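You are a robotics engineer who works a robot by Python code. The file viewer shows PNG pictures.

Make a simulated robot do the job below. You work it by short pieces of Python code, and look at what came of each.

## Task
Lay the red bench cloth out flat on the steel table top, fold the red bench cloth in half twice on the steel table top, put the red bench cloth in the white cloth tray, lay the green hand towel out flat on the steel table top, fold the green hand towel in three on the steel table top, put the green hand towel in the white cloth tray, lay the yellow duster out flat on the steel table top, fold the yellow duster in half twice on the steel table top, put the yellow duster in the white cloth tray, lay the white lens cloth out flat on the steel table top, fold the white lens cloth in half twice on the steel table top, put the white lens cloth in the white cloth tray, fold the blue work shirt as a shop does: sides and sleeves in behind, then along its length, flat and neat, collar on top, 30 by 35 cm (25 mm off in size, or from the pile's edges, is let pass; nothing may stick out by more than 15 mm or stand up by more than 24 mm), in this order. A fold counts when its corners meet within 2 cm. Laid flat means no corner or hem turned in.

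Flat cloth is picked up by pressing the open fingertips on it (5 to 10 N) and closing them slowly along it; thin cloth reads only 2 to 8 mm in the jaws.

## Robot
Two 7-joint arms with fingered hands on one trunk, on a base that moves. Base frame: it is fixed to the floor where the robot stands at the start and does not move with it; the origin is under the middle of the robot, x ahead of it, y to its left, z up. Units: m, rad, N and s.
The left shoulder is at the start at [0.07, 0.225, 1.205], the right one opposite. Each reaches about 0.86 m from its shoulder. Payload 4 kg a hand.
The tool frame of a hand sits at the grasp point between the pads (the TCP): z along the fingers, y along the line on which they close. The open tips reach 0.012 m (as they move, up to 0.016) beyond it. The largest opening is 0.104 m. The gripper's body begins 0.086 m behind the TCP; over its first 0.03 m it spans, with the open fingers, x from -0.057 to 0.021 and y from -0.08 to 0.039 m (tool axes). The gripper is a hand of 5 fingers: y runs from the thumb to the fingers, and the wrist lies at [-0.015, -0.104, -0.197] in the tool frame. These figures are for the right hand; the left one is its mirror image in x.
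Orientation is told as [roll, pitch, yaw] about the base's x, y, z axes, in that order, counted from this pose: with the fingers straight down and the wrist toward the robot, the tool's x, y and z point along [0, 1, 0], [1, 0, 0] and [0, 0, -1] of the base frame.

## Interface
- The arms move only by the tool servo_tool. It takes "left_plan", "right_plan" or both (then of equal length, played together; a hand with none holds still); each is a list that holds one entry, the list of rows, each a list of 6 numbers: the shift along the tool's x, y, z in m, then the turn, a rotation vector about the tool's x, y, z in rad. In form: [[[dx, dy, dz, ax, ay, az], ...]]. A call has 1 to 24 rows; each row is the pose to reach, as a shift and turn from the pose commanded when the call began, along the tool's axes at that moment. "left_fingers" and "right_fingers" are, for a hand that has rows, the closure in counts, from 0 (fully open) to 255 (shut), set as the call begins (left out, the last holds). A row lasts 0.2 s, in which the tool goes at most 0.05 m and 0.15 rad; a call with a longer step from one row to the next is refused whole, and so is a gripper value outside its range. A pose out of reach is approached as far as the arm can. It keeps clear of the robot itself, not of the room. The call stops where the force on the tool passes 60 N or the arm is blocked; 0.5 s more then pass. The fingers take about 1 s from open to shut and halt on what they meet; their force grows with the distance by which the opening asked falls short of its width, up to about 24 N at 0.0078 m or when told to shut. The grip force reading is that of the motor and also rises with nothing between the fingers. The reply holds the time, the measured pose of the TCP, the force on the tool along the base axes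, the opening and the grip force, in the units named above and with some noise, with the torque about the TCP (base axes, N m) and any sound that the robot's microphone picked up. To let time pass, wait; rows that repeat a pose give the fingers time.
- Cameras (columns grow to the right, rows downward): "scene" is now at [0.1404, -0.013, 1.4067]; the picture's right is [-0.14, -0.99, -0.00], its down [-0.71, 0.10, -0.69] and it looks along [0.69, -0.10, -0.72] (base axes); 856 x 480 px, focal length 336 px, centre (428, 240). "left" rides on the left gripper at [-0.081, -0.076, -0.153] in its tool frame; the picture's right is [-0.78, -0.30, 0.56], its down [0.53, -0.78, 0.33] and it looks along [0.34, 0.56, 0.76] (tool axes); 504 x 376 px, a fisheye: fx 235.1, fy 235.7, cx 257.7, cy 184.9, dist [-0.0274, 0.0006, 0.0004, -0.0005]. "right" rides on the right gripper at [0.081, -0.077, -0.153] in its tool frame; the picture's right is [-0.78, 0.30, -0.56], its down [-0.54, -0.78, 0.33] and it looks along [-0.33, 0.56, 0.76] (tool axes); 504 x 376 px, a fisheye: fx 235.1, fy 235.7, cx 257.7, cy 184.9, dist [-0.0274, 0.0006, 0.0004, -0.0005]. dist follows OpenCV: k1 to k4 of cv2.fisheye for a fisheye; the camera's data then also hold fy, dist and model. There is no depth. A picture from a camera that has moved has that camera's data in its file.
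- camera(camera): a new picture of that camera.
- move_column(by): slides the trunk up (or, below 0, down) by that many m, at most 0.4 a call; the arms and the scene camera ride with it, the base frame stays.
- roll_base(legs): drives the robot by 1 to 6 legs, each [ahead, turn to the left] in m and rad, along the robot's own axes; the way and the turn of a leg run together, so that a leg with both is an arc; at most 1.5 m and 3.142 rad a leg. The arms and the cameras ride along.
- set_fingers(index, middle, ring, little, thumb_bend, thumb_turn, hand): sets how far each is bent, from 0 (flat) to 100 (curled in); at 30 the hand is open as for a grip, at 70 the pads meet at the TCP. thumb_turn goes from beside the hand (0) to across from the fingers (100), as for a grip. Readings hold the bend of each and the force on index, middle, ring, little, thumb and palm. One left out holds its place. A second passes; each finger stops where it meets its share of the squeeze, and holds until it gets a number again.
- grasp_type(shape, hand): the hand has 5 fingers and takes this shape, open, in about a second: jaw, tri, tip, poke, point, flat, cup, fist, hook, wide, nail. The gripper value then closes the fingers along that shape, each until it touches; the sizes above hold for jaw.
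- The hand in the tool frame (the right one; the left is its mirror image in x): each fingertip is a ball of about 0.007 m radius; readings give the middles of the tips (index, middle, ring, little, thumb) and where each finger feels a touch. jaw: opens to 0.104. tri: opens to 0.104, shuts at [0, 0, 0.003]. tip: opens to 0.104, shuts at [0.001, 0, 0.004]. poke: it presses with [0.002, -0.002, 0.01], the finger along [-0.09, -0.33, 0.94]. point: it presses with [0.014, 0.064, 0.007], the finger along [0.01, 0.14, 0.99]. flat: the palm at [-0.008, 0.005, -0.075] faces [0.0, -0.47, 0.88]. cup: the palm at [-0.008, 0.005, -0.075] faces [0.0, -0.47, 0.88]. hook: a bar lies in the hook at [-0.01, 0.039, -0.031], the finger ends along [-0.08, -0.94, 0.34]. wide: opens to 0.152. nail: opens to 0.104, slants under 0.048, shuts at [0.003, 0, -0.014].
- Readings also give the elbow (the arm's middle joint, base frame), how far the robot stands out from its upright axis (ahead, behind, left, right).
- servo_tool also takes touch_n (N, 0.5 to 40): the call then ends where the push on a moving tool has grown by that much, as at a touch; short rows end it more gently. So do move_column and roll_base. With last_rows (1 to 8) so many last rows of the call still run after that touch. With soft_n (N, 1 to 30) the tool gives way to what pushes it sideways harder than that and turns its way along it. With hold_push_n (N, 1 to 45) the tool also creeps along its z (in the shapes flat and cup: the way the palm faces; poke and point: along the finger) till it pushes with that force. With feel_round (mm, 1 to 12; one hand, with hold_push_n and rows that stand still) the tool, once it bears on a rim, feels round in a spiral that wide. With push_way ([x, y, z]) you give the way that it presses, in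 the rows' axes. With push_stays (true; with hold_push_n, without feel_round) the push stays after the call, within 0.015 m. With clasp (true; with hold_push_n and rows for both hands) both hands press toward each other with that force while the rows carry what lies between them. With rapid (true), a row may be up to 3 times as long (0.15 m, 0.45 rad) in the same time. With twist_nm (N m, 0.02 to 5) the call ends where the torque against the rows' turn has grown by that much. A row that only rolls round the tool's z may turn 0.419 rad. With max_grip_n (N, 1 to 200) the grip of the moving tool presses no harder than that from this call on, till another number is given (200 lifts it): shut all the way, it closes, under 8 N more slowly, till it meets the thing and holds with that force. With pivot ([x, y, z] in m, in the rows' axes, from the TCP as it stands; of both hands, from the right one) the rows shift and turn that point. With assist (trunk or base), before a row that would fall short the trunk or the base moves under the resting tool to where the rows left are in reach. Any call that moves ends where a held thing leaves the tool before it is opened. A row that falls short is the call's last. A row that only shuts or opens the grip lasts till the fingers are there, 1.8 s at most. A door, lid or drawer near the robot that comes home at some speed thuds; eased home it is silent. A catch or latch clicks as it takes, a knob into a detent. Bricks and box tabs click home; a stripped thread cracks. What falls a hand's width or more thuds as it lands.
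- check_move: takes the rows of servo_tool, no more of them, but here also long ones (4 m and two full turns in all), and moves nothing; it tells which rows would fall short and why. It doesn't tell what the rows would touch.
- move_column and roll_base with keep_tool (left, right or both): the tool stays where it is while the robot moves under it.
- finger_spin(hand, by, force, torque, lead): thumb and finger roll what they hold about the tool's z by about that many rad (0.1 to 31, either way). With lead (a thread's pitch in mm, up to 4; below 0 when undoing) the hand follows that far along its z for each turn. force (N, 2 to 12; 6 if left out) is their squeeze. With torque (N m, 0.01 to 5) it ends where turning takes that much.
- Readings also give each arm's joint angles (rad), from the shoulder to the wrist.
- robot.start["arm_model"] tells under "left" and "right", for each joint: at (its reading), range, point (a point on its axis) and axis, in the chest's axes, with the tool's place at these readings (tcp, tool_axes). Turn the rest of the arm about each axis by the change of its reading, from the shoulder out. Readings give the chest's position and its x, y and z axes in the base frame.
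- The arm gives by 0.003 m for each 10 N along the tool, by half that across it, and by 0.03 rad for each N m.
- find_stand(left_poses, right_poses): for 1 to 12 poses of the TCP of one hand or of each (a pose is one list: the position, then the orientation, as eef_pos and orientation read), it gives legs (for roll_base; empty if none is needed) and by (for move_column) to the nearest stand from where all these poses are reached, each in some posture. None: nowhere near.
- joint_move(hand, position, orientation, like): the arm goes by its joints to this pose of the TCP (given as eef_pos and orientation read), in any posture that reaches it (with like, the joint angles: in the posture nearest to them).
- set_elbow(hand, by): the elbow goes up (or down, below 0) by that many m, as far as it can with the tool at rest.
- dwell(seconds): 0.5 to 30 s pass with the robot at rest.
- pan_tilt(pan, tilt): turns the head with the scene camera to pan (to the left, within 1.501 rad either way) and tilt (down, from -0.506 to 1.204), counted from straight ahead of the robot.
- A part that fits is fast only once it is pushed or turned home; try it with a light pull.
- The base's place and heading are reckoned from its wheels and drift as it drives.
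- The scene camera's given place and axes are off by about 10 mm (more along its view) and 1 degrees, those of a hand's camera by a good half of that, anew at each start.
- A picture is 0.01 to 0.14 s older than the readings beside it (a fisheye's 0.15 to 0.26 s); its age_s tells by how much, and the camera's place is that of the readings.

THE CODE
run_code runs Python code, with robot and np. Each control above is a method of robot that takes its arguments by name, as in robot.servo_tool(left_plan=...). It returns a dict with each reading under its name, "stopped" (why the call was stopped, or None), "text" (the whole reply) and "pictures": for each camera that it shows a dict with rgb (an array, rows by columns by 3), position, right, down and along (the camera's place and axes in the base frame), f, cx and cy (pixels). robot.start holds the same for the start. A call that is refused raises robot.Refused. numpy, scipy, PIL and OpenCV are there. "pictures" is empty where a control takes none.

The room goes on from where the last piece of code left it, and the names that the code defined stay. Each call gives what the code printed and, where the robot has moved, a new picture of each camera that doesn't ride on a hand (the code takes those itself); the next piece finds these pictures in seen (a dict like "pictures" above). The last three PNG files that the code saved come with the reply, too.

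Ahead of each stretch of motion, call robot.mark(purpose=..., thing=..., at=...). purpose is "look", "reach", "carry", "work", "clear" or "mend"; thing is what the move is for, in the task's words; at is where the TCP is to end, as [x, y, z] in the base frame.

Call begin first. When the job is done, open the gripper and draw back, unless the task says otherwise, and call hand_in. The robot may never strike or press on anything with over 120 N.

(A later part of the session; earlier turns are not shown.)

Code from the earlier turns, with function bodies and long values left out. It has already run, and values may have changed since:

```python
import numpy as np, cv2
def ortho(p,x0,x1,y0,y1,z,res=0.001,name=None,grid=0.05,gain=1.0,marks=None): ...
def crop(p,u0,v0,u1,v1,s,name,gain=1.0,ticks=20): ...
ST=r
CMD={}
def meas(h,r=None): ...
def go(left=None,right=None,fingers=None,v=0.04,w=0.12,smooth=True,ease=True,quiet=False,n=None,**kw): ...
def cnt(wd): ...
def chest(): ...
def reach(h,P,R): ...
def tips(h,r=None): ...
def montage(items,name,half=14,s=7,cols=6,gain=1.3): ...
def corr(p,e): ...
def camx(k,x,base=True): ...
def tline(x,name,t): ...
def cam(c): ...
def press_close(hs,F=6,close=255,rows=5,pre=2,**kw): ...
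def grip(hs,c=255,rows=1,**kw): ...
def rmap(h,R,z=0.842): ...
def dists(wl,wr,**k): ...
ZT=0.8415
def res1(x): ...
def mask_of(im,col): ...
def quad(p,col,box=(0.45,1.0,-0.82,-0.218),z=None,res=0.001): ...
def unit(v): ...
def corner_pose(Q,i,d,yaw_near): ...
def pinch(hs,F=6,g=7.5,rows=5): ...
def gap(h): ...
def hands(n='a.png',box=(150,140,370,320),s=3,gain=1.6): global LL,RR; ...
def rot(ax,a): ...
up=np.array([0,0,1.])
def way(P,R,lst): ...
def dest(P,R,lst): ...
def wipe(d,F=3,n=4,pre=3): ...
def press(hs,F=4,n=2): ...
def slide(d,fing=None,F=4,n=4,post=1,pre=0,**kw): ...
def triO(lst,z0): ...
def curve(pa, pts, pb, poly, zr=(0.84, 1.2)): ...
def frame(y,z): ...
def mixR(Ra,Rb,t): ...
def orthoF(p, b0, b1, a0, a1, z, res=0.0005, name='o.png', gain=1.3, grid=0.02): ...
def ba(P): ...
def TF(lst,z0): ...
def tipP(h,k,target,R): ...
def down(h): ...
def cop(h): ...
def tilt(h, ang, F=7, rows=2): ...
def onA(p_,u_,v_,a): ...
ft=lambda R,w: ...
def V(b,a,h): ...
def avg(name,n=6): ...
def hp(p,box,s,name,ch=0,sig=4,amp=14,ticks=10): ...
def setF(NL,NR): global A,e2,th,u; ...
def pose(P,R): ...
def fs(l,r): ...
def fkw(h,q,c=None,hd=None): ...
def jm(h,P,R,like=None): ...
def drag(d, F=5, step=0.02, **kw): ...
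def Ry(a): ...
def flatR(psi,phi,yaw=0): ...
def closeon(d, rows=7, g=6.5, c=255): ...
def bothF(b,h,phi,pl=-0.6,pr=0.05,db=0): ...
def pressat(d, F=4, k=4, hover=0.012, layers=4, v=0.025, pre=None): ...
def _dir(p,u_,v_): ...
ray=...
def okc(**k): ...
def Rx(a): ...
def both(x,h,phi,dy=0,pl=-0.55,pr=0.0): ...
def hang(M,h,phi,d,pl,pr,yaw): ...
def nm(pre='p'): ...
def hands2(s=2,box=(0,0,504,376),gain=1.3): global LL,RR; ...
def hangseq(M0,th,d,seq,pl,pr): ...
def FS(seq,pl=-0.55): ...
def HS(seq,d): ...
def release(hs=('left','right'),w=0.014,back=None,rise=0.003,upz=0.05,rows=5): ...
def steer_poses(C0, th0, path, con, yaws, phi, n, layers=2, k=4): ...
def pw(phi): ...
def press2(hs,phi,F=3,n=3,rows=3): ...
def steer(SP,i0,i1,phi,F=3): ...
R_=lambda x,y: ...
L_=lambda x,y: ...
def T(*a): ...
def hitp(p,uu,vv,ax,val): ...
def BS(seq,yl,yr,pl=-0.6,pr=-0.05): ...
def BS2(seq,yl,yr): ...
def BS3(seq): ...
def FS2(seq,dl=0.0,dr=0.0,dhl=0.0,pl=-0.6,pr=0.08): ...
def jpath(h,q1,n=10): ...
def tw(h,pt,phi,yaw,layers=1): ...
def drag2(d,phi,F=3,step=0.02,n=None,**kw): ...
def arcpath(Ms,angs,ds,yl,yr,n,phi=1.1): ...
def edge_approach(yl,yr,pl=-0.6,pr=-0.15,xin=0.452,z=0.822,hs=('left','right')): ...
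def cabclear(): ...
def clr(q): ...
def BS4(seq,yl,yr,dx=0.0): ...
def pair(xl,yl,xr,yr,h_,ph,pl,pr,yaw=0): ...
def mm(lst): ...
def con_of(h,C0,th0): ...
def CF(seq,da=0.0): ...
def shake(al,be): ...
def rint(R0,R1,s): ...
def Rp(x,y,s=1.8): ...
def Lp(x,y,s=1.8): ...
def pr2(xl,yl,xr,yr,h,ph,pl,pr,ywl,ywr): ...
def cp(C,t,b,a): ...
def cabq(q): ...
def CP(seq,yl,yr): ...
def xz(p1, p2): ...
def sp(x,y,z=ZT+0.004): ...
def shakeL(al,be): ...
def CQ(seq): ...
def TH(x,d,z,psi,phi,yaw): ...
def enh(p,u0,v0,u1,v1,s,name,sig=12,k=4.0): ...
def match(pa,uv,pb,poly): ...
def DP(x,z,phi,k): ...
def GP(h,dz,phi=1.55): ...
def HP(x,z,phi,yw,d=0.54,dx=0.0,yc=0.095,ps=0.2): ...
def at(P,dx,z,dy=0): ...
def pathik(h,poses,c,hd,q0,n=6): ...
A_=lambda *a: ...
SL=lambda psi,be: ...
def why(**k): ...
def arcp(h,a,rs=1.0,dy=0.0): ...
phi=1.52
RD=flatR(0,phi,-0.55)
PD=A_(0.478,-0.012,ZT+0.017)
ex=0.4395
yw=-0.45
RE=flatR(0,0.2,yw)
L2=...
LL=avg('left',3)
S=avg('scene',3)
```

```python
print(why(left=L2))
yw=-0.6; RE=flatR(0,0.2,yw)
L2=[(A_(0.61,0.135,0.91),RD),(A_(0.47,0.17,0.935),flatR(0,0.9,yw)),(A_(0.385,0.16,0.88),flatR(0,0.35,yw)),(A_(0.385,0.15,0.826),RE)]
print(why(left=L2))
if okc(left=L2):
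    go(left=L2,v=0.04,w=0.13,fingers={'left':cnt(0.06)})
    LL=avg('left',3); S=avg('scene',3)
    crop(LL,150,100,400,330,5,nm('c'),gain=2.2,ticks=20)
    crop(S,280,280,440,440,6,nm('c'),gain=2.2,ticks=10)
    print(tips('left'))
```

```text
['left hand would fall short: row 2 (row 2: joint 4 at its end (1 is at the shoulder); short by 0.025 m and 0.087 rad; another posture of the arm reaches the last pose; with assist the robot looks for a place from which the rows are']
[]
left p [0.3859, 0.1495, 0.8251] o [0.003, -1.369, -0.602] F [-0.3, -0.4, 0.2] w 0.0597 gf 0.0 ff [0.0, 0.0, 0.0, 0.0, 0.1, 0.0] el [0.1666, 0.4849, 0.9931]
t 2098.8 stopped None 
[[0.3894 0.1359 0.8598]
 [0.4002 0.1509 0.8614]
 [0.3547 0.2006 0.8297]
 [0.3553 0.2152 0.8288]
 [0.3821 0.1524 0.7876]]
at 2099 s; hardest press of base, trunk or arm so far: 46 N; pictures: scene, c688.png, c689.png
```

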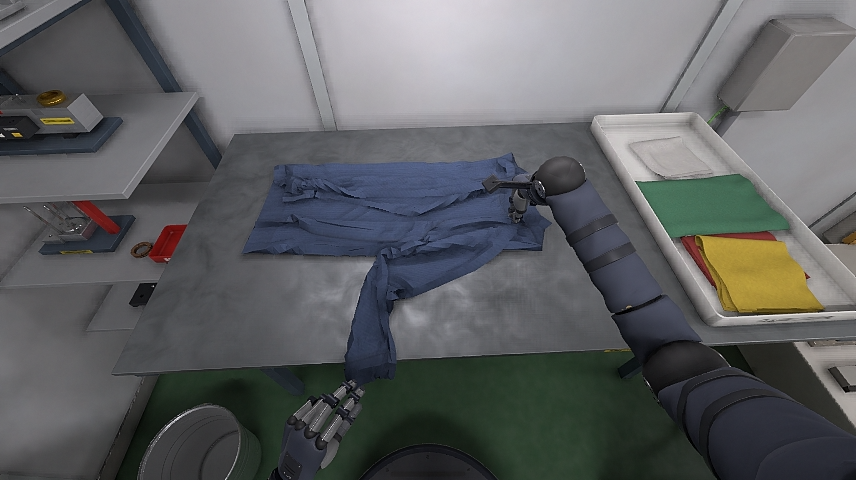

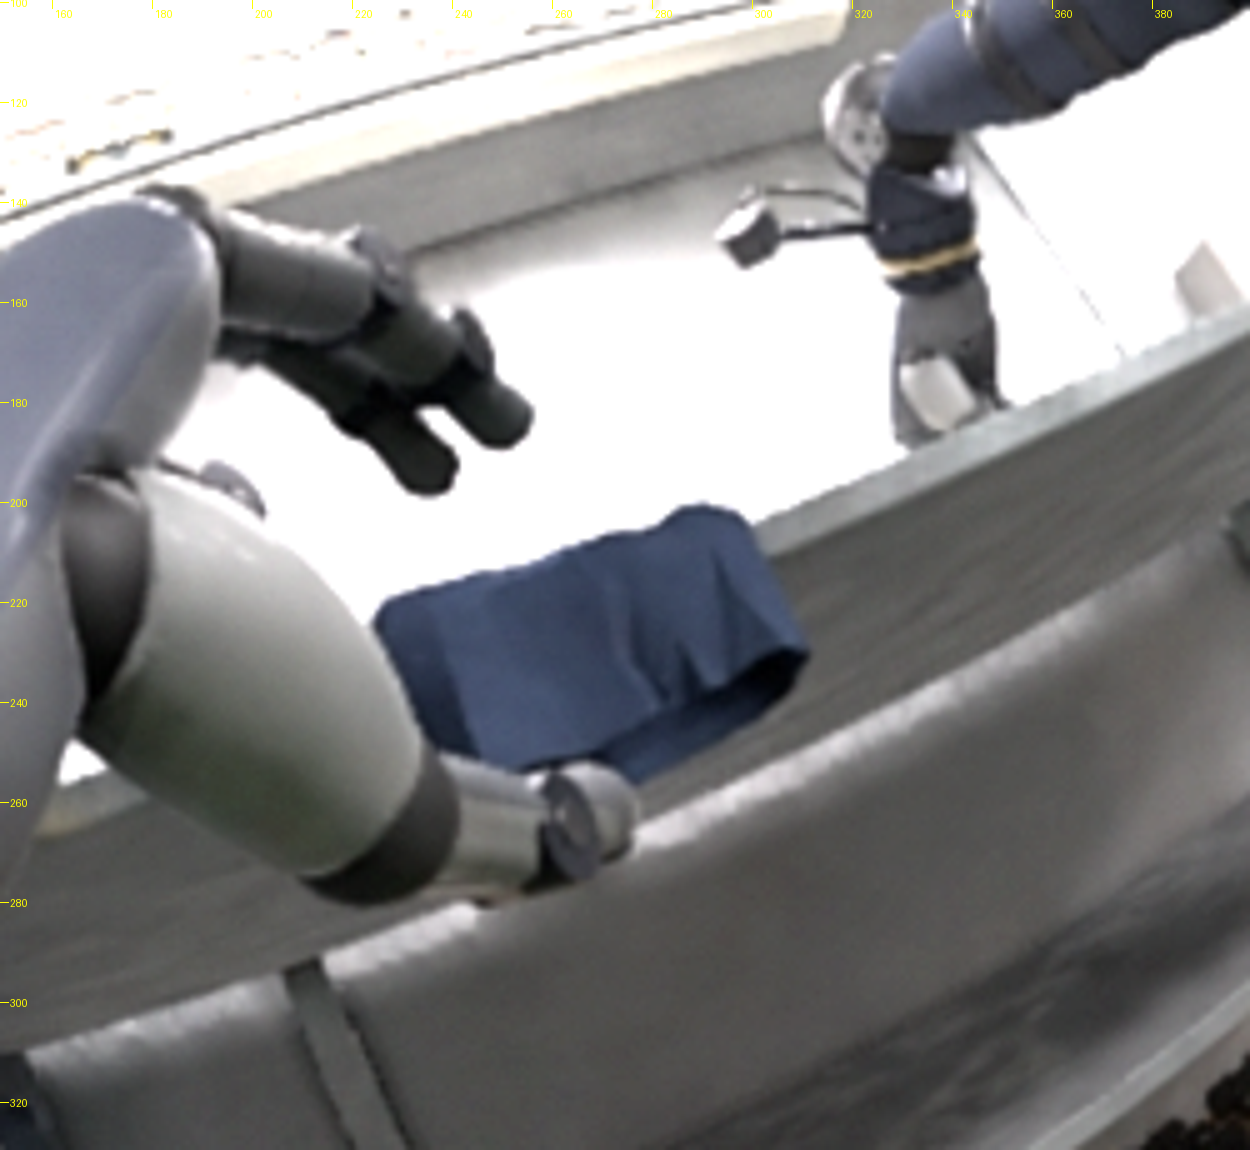

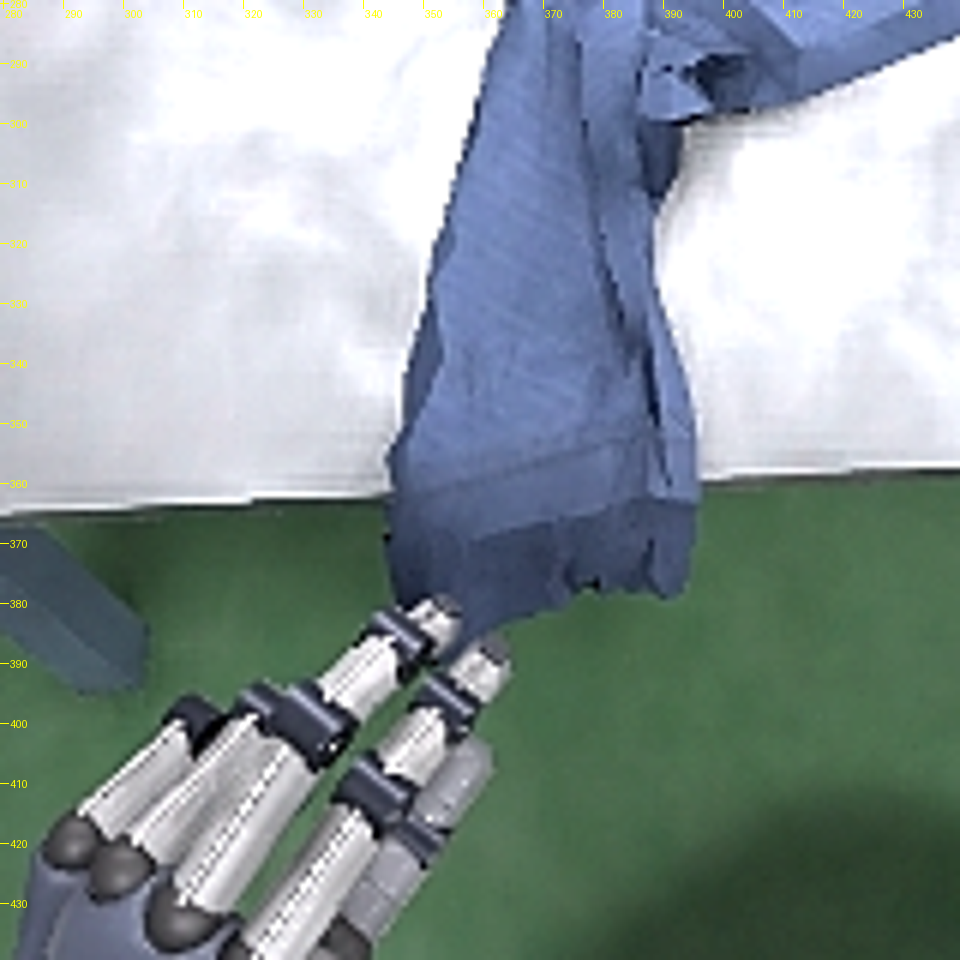

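```python
for (u_,v_) in ((277,256),(290,248),(302,241),(311,230),(290,238),(270,248)):
    o,d=LL['position'],ray(LL,u_,v_) 
    d=np.array(d[1] if isinstance(d,tuple) else d)
    print((u_,v_),[np.round(np.array(o)+d*(x-o[0])/d[0],3) for x in (0.42,0.435)])
```

```text
(277, 256) [array([0.42 , 0.137, 0.791]), array([0.435, 0.135, 0.793])]
(290, 248) [array([0.42 , 0.122, 0.793]), array([0.435, 0.118, 0.795])]
(302, 241) [array([0.42 , 0.108, 0.794]), array([0.435, 0.103, 0.796])]
(311, 230) [array([0.42 , 0.094, 0.8  ]), array([0.435, 0.089, 0.803])]
(290, 238) [array([0.42 , 0.117, 0.802]), array([0.435, 0.114, 0.804])]
(270, 248) [array([0.42 , 0.14 , 0.801]), array([0.435, 0.138, 0.803])]
at 2099 s; hardest press of base, trunk or arm so far: 46 N; pictures: none, as the robot has not moved
```

```python
RE=flatR(0,0.2,-0.25)
L2=[(A_(0.405,0.13,0.821),flatR(0,0.2,-0.36)),(A_(0.451,0.116,0.821),RE)]
L3=[(A_(0.445,0.117,0.833),RE),(A_(0.428,0.118,0.843),RE)]
print(why(left=L2+L3))
if okc(left=L2+L3):
    go(left=L2,v=0.02,w=0.1,fingers={'left':cnt(0.076)})
    if ST['stopped'] is None and abs(ST['left_force'][0])<5:
        go(left=L3,n=6,fingers={'left':cnt(0.028)})
LL=avg('left',3); S=avg('scene',3)
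crop(LL,150,100,400,330,5,nm('c'),gain=2.2,ticks=20)
crop(S,280,280,440,440,6,nm('c'),gain=2.2,ticks=10)
print(tips('left'))
```

```text
[]
left p [0.4516, 0.1169, 0.8185] o [0.01, -1.372, -0.259] F [-0.2, -0.1, 0.0] w 0.0762 gf 0.1 ff [0.0, 0.0, 0.0, 0.0, 0.1, 0.1] el [0.1588, 0.4135, 0.9452]
t 2100.6 stopped None 
left p [0.4274, 0.1192, 0.8427] o [0.012, -1.37, -0.259] F [-0.4, 0.1, -0.5] w 0.0267 gf 0.1 ff [0.0, 0.1, 0.0, 0.0, 0.0, 0.1] el [0.141, 0.4286, 0.9524]
t 2102.5 stopped None 
[[0.4338 0.1086 0.8624]
 [0.4378 0.1261 0.8629]
 [0.3805 0.1564 0.8473]
 [0.3754 0.1693 0.8474]
 [0.4263 0.1194 0.8214]]
at 2103 s; hardest press of base, trunk or arm so far: 46 N; pictures: scene, c690.png, c691.png
```

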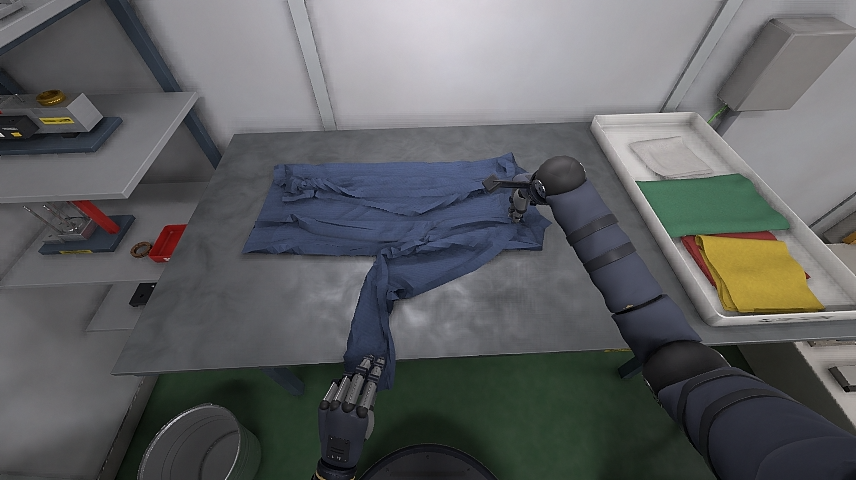

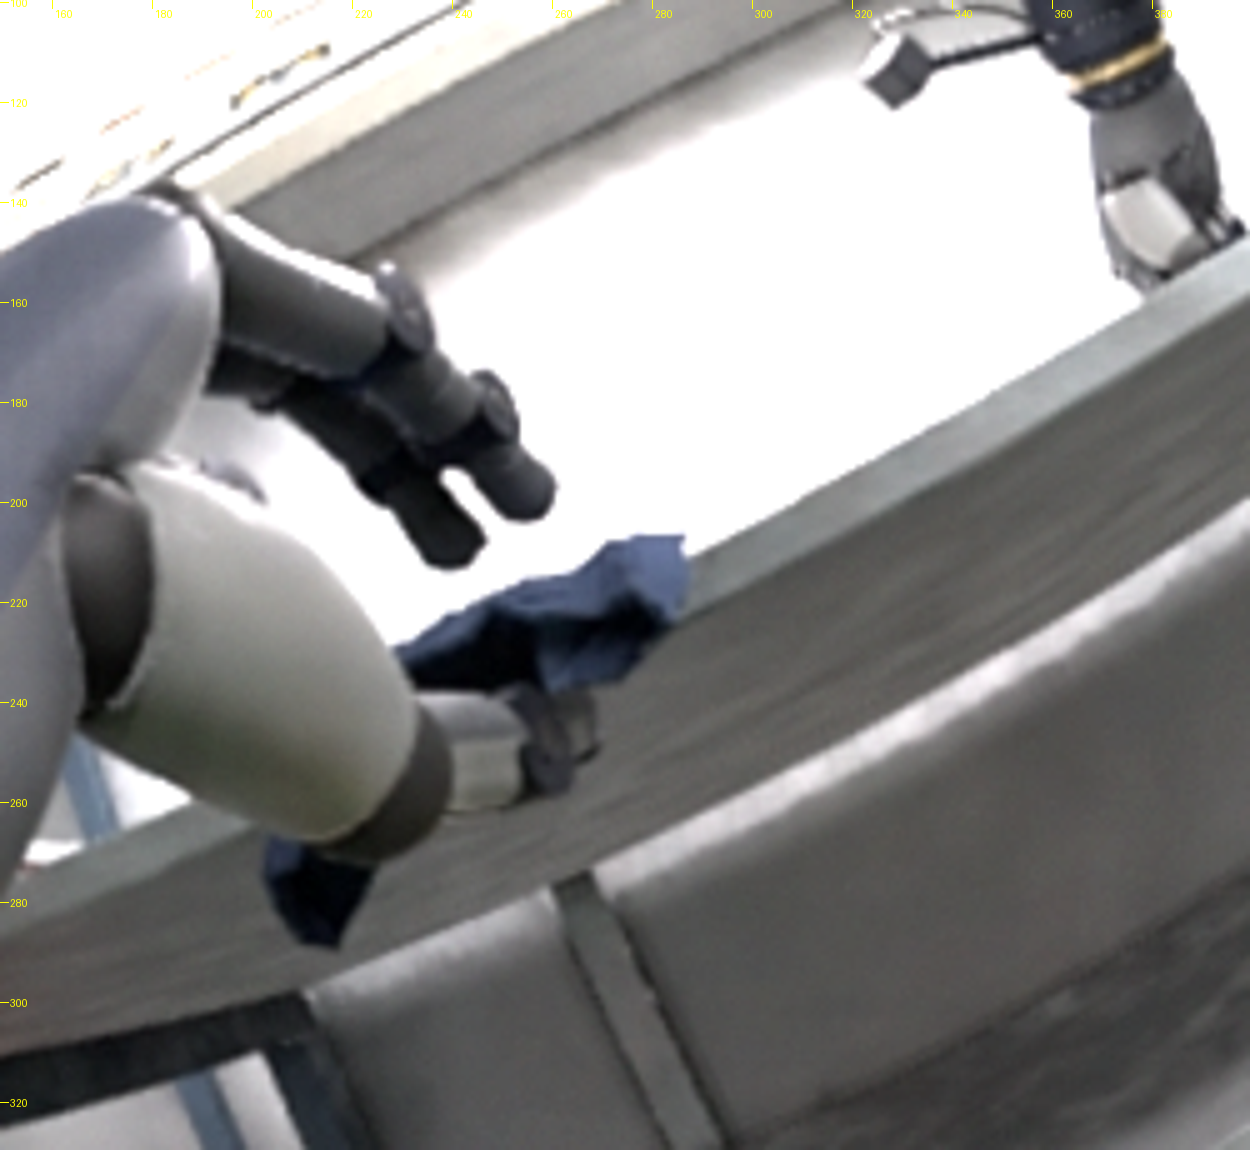

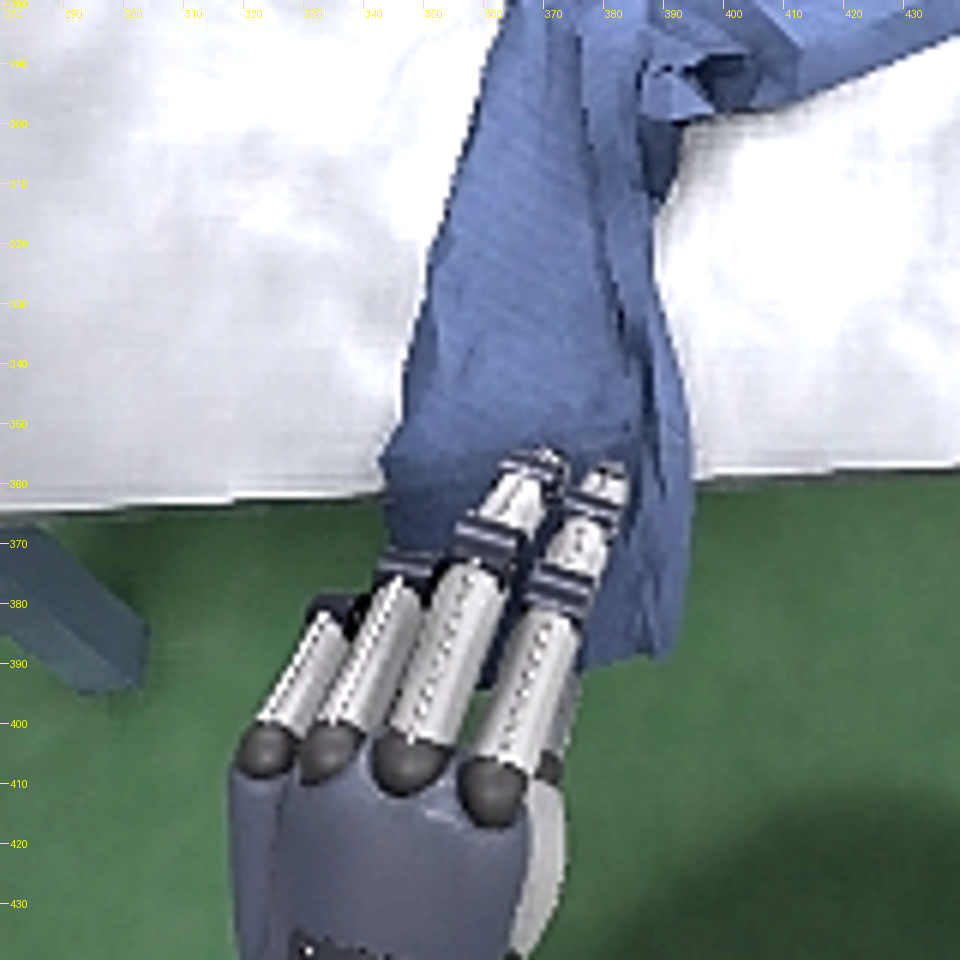

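```python
closeon({'left':[A_(0.421,0.118,0.851)]},rows=7,g=10)
PIN=meas('right')[0]-A_(0,0,0.008)
L2=[(A_(0.43,0.12,0.885),flatR(0,0.22,-0.3)),(A_(0.53,0.13,0.95),flatR(0,0.3,-0.45)),(A_(0.635,0.125,1.09),flatR(0,0.42,-0.6)),(A_(0.73,0.115,1.20),flatR(0,0.52,-0.68)),(A_(0.83,0.12,1.225),flatR(0,0.6,-0.72))]
print([round(float(np.linalg.norm(p-PIN)),3) for p,_ in L2],why(left=L2))
robot.mark(purpose='work',thing='blue work shirt (fold near sleeve along the body)',at=[0.755,0.335,0.872])
if min(gap('left'))>0.0122 and okc(left=L2): go(left=L2,v=0.035,w=0.1)
print(gap('left'),gap('right'))
hands2(s=1.8,gain=1.6)
S=avg('scene',3); crop(S,220,20,620,320,4,nm('c'),gain=1.8,ticks=20)
```

```text
left p [0.4225, 0.1192, 0.8486] o [0.012, -1.372, -0.259] F [-0.4, -0.3, -1.1] w 0.0 gf 10.1 ff [0.0, 0.0, 0.0, 0.0, 0.0, 0.0] el [0.14, 0.4333, 0.9572]
t 2104.5 stopped None 
left gap [0.0144, 0.0148]
[0.431, 0.382, 0.392, 0.446, 0.475] []
left p [0.8316, 0.1169, 1.2238] o [-0.003, -0.972, -0.717] F [-1.0, 0.1, -0.6] w 0.0 gf 9.9 ff [0.0, 0.0, 0.0, 0.0, 0.0, 0.0] el [0.4414, 0.4811, 1.2338]
t 2109.7 stopped None 
[0.0144, 0.0149] [0.0146, 0.0147]
at 2111 s; hardest press of base, trunk or arm so far: 46 N; pictures: scene, h692.png, c693.png
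```

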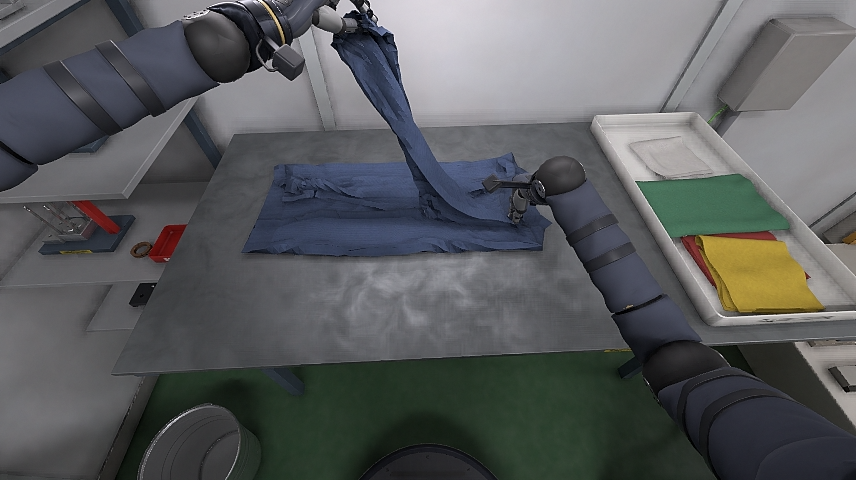

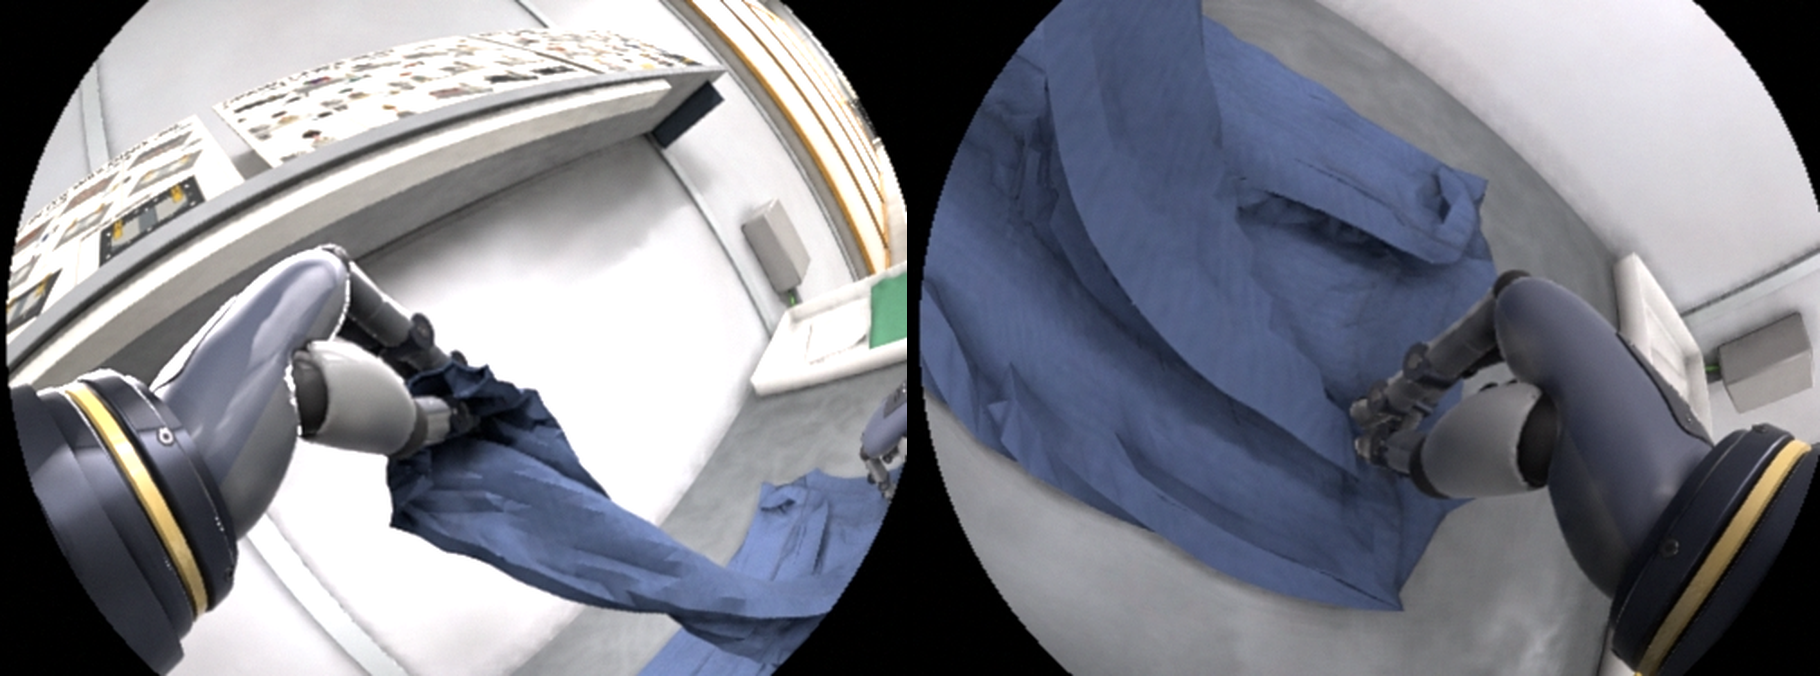

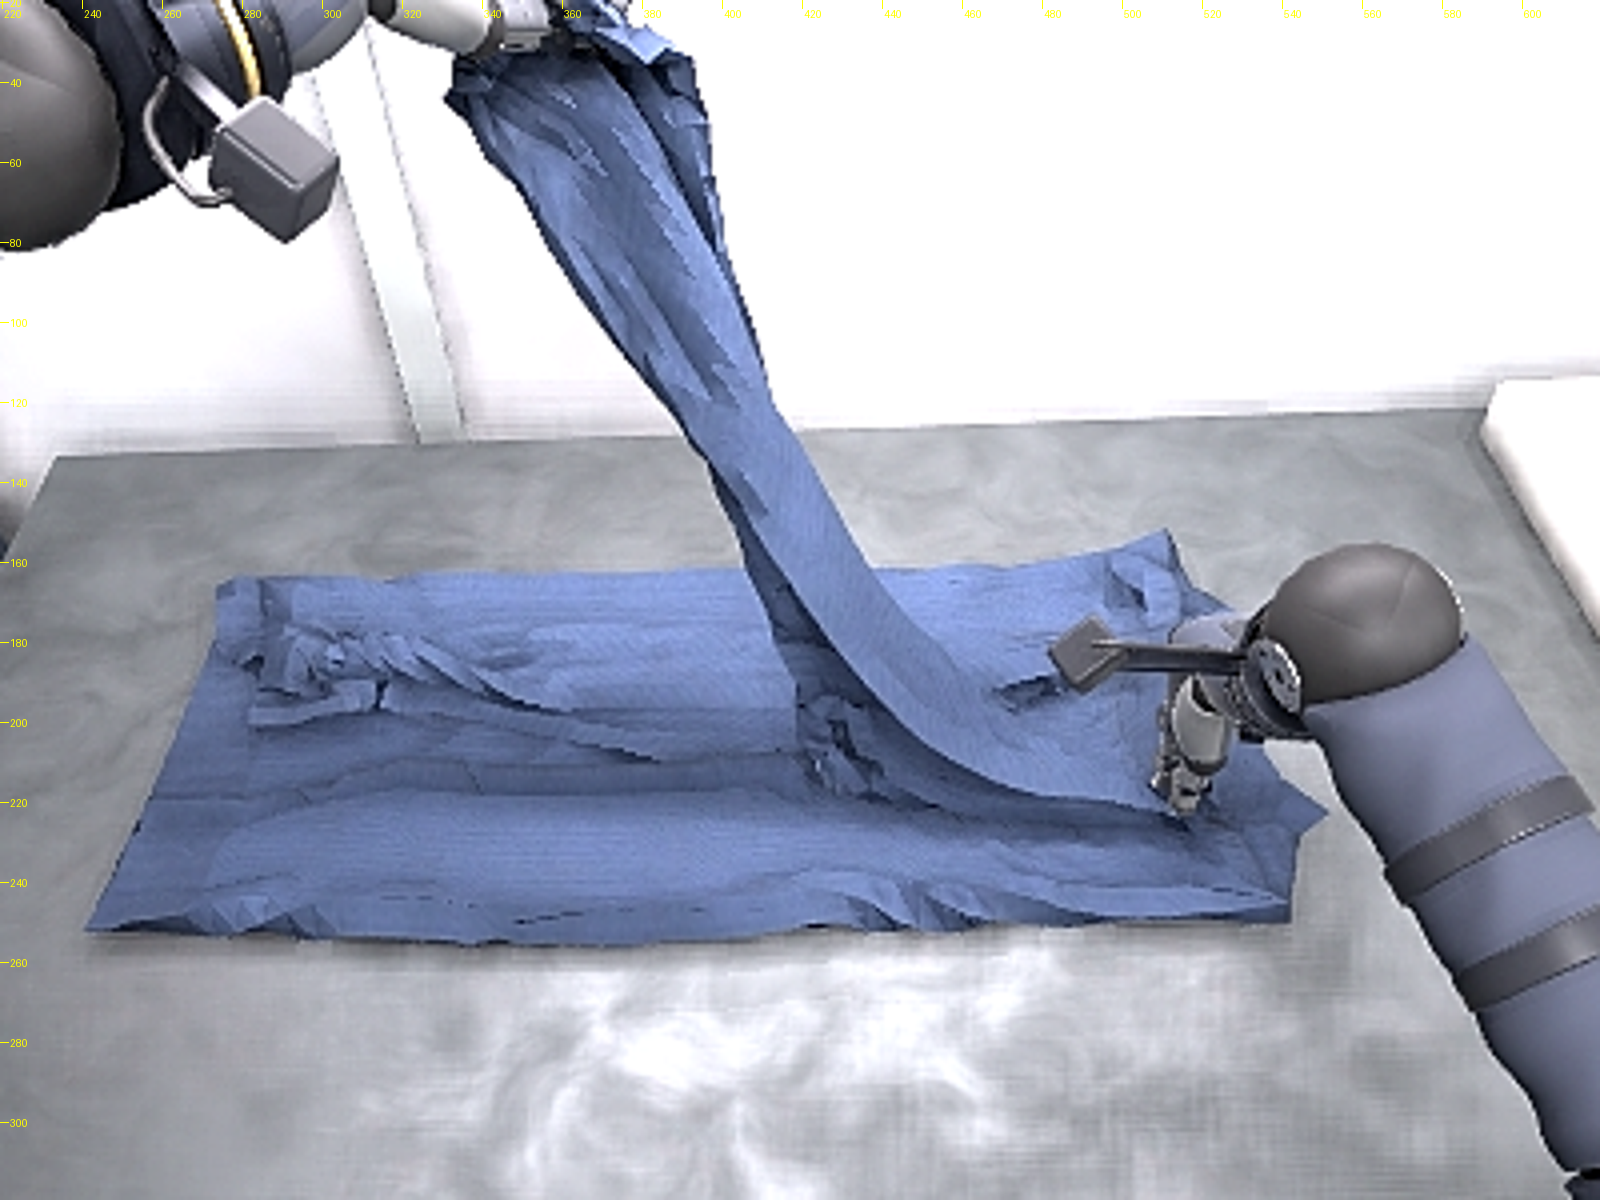

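```python
L2=[(A_(0.865,0.20,1.165),flatR(0,0.7,-0.85)),(A_(0.835,0.28,1.055),flatR(0,0.85,-0.98)),(A_(0.785,0.322,0.955),flatR(0,1.0,-1.05))]
print([round(float(np.linalg.norm(p-PIN)),3) for p,_ in L2],why(left=L2))
if okc(left=L2): go(left=L2,v=0.025,w=0.1)
print(gap('left'),gap('right'),ST['right_force'])
hands2(s=1.8,gain=1.6)
S=avg('scene',3); crop(S,220,100,620,300,4,nm('c'),gain=1.8,ticks=20)
```

```text
[0.494, 0.497, 0.5] []
left p [0.7843, 0.3206, 0.9561] o [-0.001, -0.569, -1.051] F [0.4, -0.2, -1.1] w 0.0 gf 10.4 ff [0.1, 0.0, 0.1, 0.1, 0.0, 0.0] el [0.4156, 0.5064, 1.1824]
t 2114.6 stopped None 
[0.0144, 0.0149] [0.0146, 0.0147] [-0.4, -0.4, 0.4]
at 2115 s; hardest press of base, trunk or arm so far: 46 N; pictures: scene, h694.png, c695.png
```

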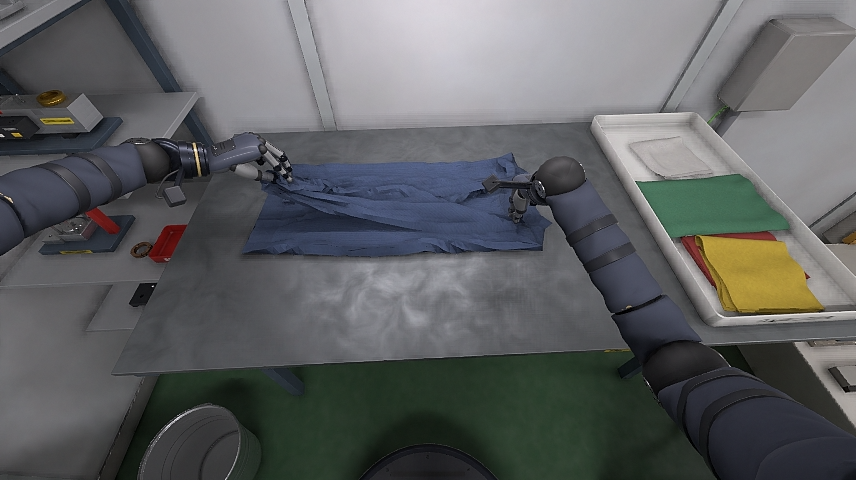

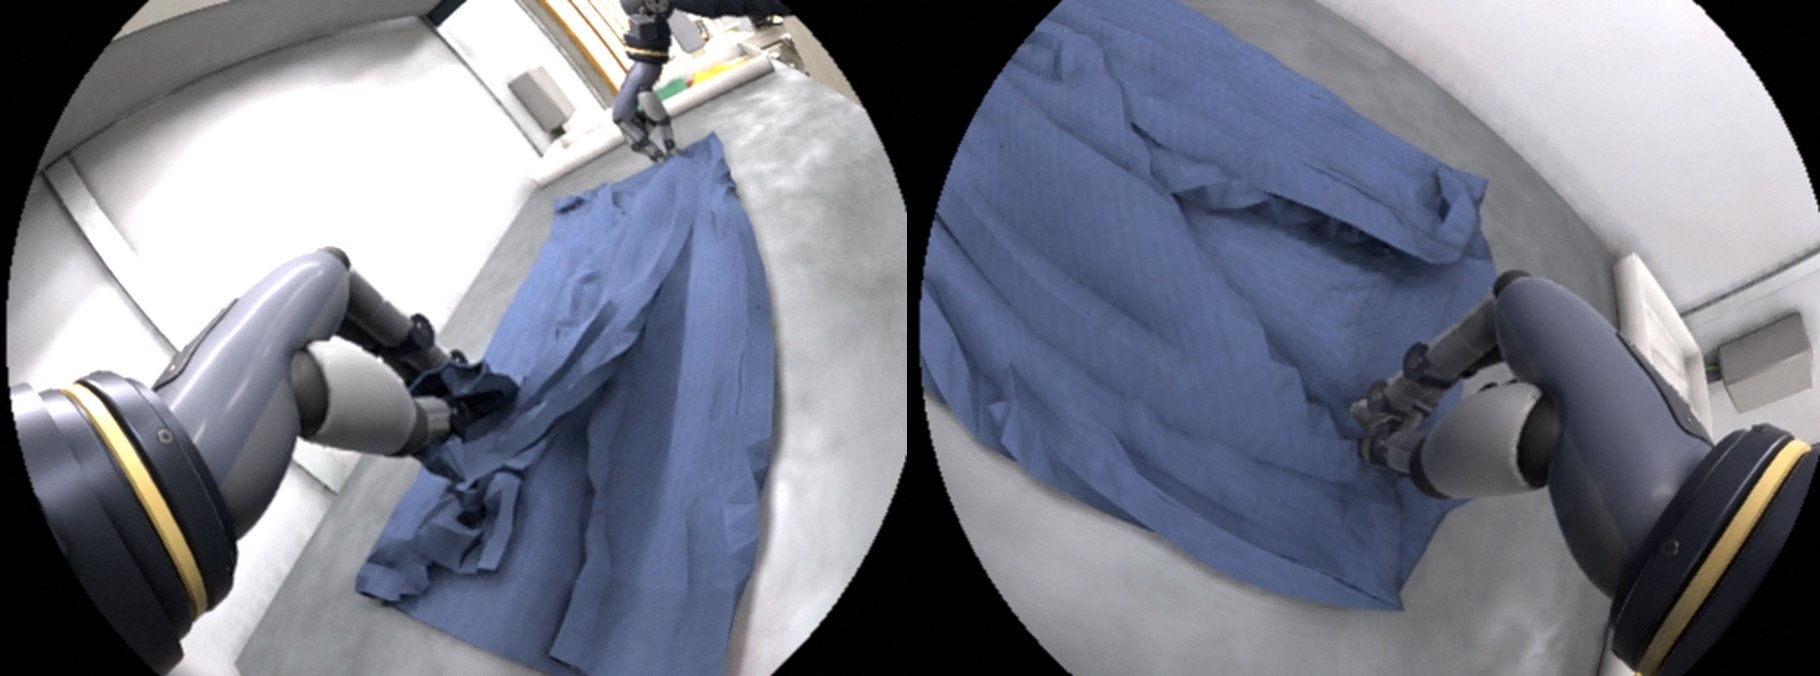

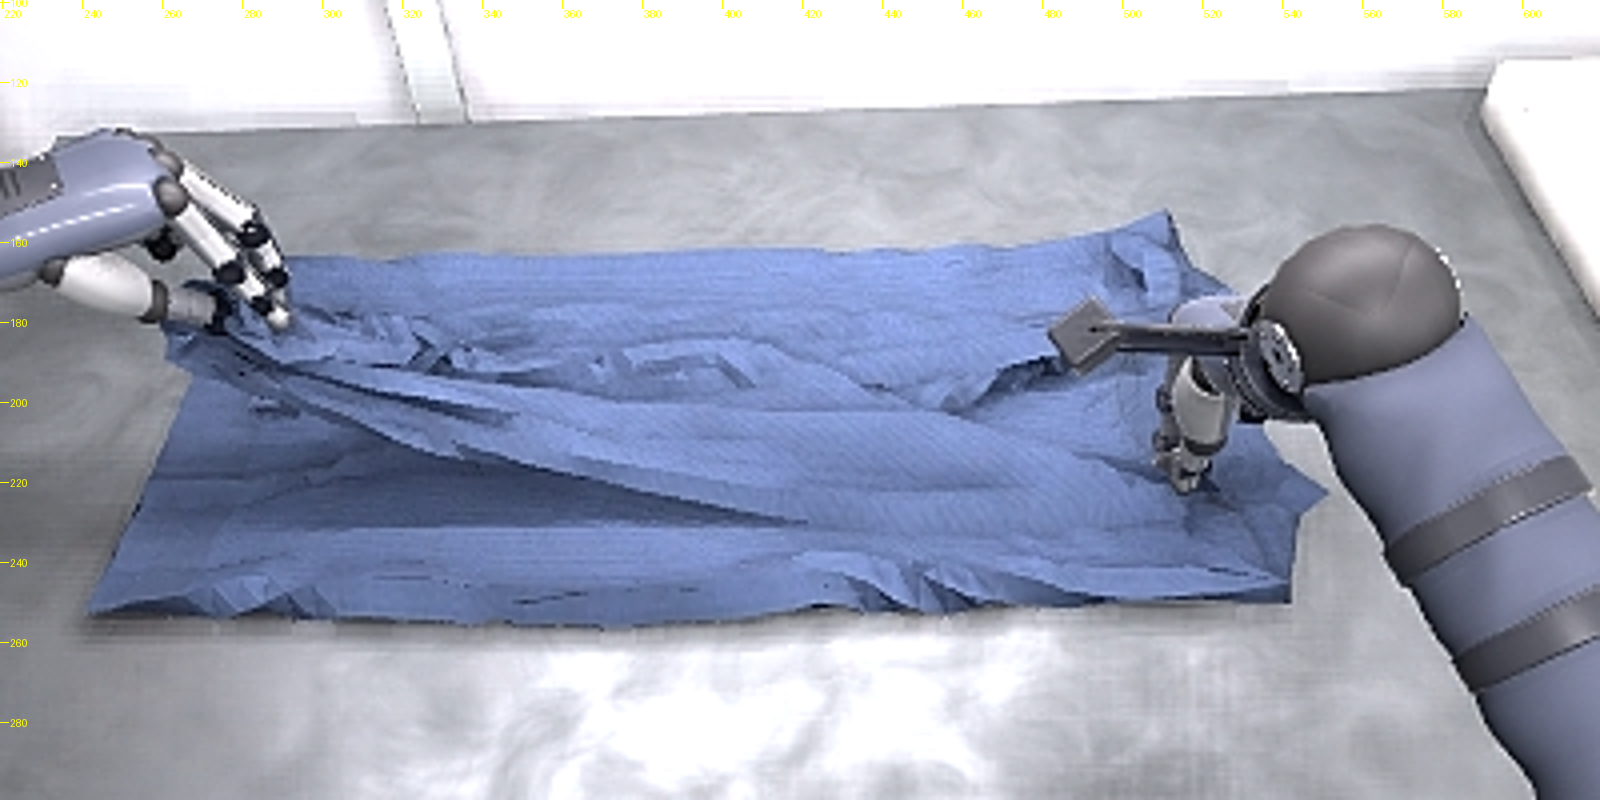

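```python
RF=flatR(0,1.0,-1.1)
L2=[(A_(0.76,0.334,0.905),RF),(A_(0.748,0.338,0.868),RF)]
print([round(float(np.linalg.norm(p-PIN)),3) for p,_ in L2],why(left=L2))
if okc(left=L2):
    go(left=L2,v=0.02,w=0.1)
    P,R=CMD['left']; Pr,Rr=CMD['right']; hd=A_(np.cos(-1.1),np.sin(-1.1),0)
    robot.mark(purpose='clear',thing='blue work shirt (near sleeve)',at=[0.72,0.42,0.95])
    go(left=[(P-hd*0.004+up*0.004,R),(P-hd*0.018+up*0.007,R),(P-hd*0.045+up*0.016,R)],
       right=[(Pr+A_(0.008,0,0.001),Rr),(Pr+A_(0.02,0,0.005),Rr),(Pr+A_(0.03,-0.003,0.025),Rr)],fingers={'left':cnt(0.024),'right':cnt(0.024)},n=7)
    L2=[(A_(0.715,0.40,0.93),flatR(0,1.15,-0.85)),(A_(0.70,0.42,0.975),flatR(0,1.3,-0.6))]
    R2=[(A_(0.775,-0.20,0.94),flatR(0,1.45,0.25)),(A_(0.74,-0.24,0.975),flatR(0,1.3,0.5))]
    if okc(left=L2,right=R2): go(left=L2,right=R2,v=0.035)
S=avg('scene',6); ortho(S,0.55,1.05,-0.32,0.50,ZT+0.005,res=0.0005,name=nm('o'),gain=2.3)
hands2(s=1.8,gain=1.6)
```

```text
[0.503, 0.505] []
left p [0.7478, 0.3357, 0.8679] o [-0.002, -0.568, -1.099] F [1.0, 1.4, 0.2] w 0.0 gf 10.5 ff [0.1, 0.0, 0.1, 0.1, 0.0, 0.0] el [0.4109, 0.4961, 1.1393]
t 2116.7 stopped None 
left p [0.7279, 0.3773, 0.8834] o [0.001, -0.568, -1.098] F [-0.6, -0.1, -0.9] w 0.0228 gf 0.0 ff [0.0, 0.1, 0.0, 0.0, 0.0, 0.1] el [0.3859, 0.5146, 1.1496]
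right p [0.7829, -0.1713, 0.8871] o [-0.006, 0.009, -0.027] F [0.4, 0.0, -1.1] w 0.0247 gf 0.1 ff [0.0, 0.1, 0.0, 0.0, 0.0, 0.0] el [0.3988, -0.2853, 0.9993]
t 2118.8 stopped None 
left p [0.6988, 0.4203, 0.9771] o [0.0, -0.27, -0.607] F [0.4, 0.0, -0.3] w 0.0228 gf 0.1 ff [0.1, 0.0, 0.1, 0.0, 0.0, 0.1] el [0.3006, 0.5733, 1.2585]
right p [0.744, -0.2421, 0.9736] o [0.002, -0.267, 0.495] F [0.5, 0.2, -0.2] w 0.0247 gf 0.0 ff [0.0, 0.0, 0.0, 0.0, 0.0, 0.0] el [0.3329, -0.3859, 1.014]
t 2121.4 stopped None
at 2121 s; hardest press of base, trunk or arm so far: 46 N; pictures: scene, o696.png, h697.png
```

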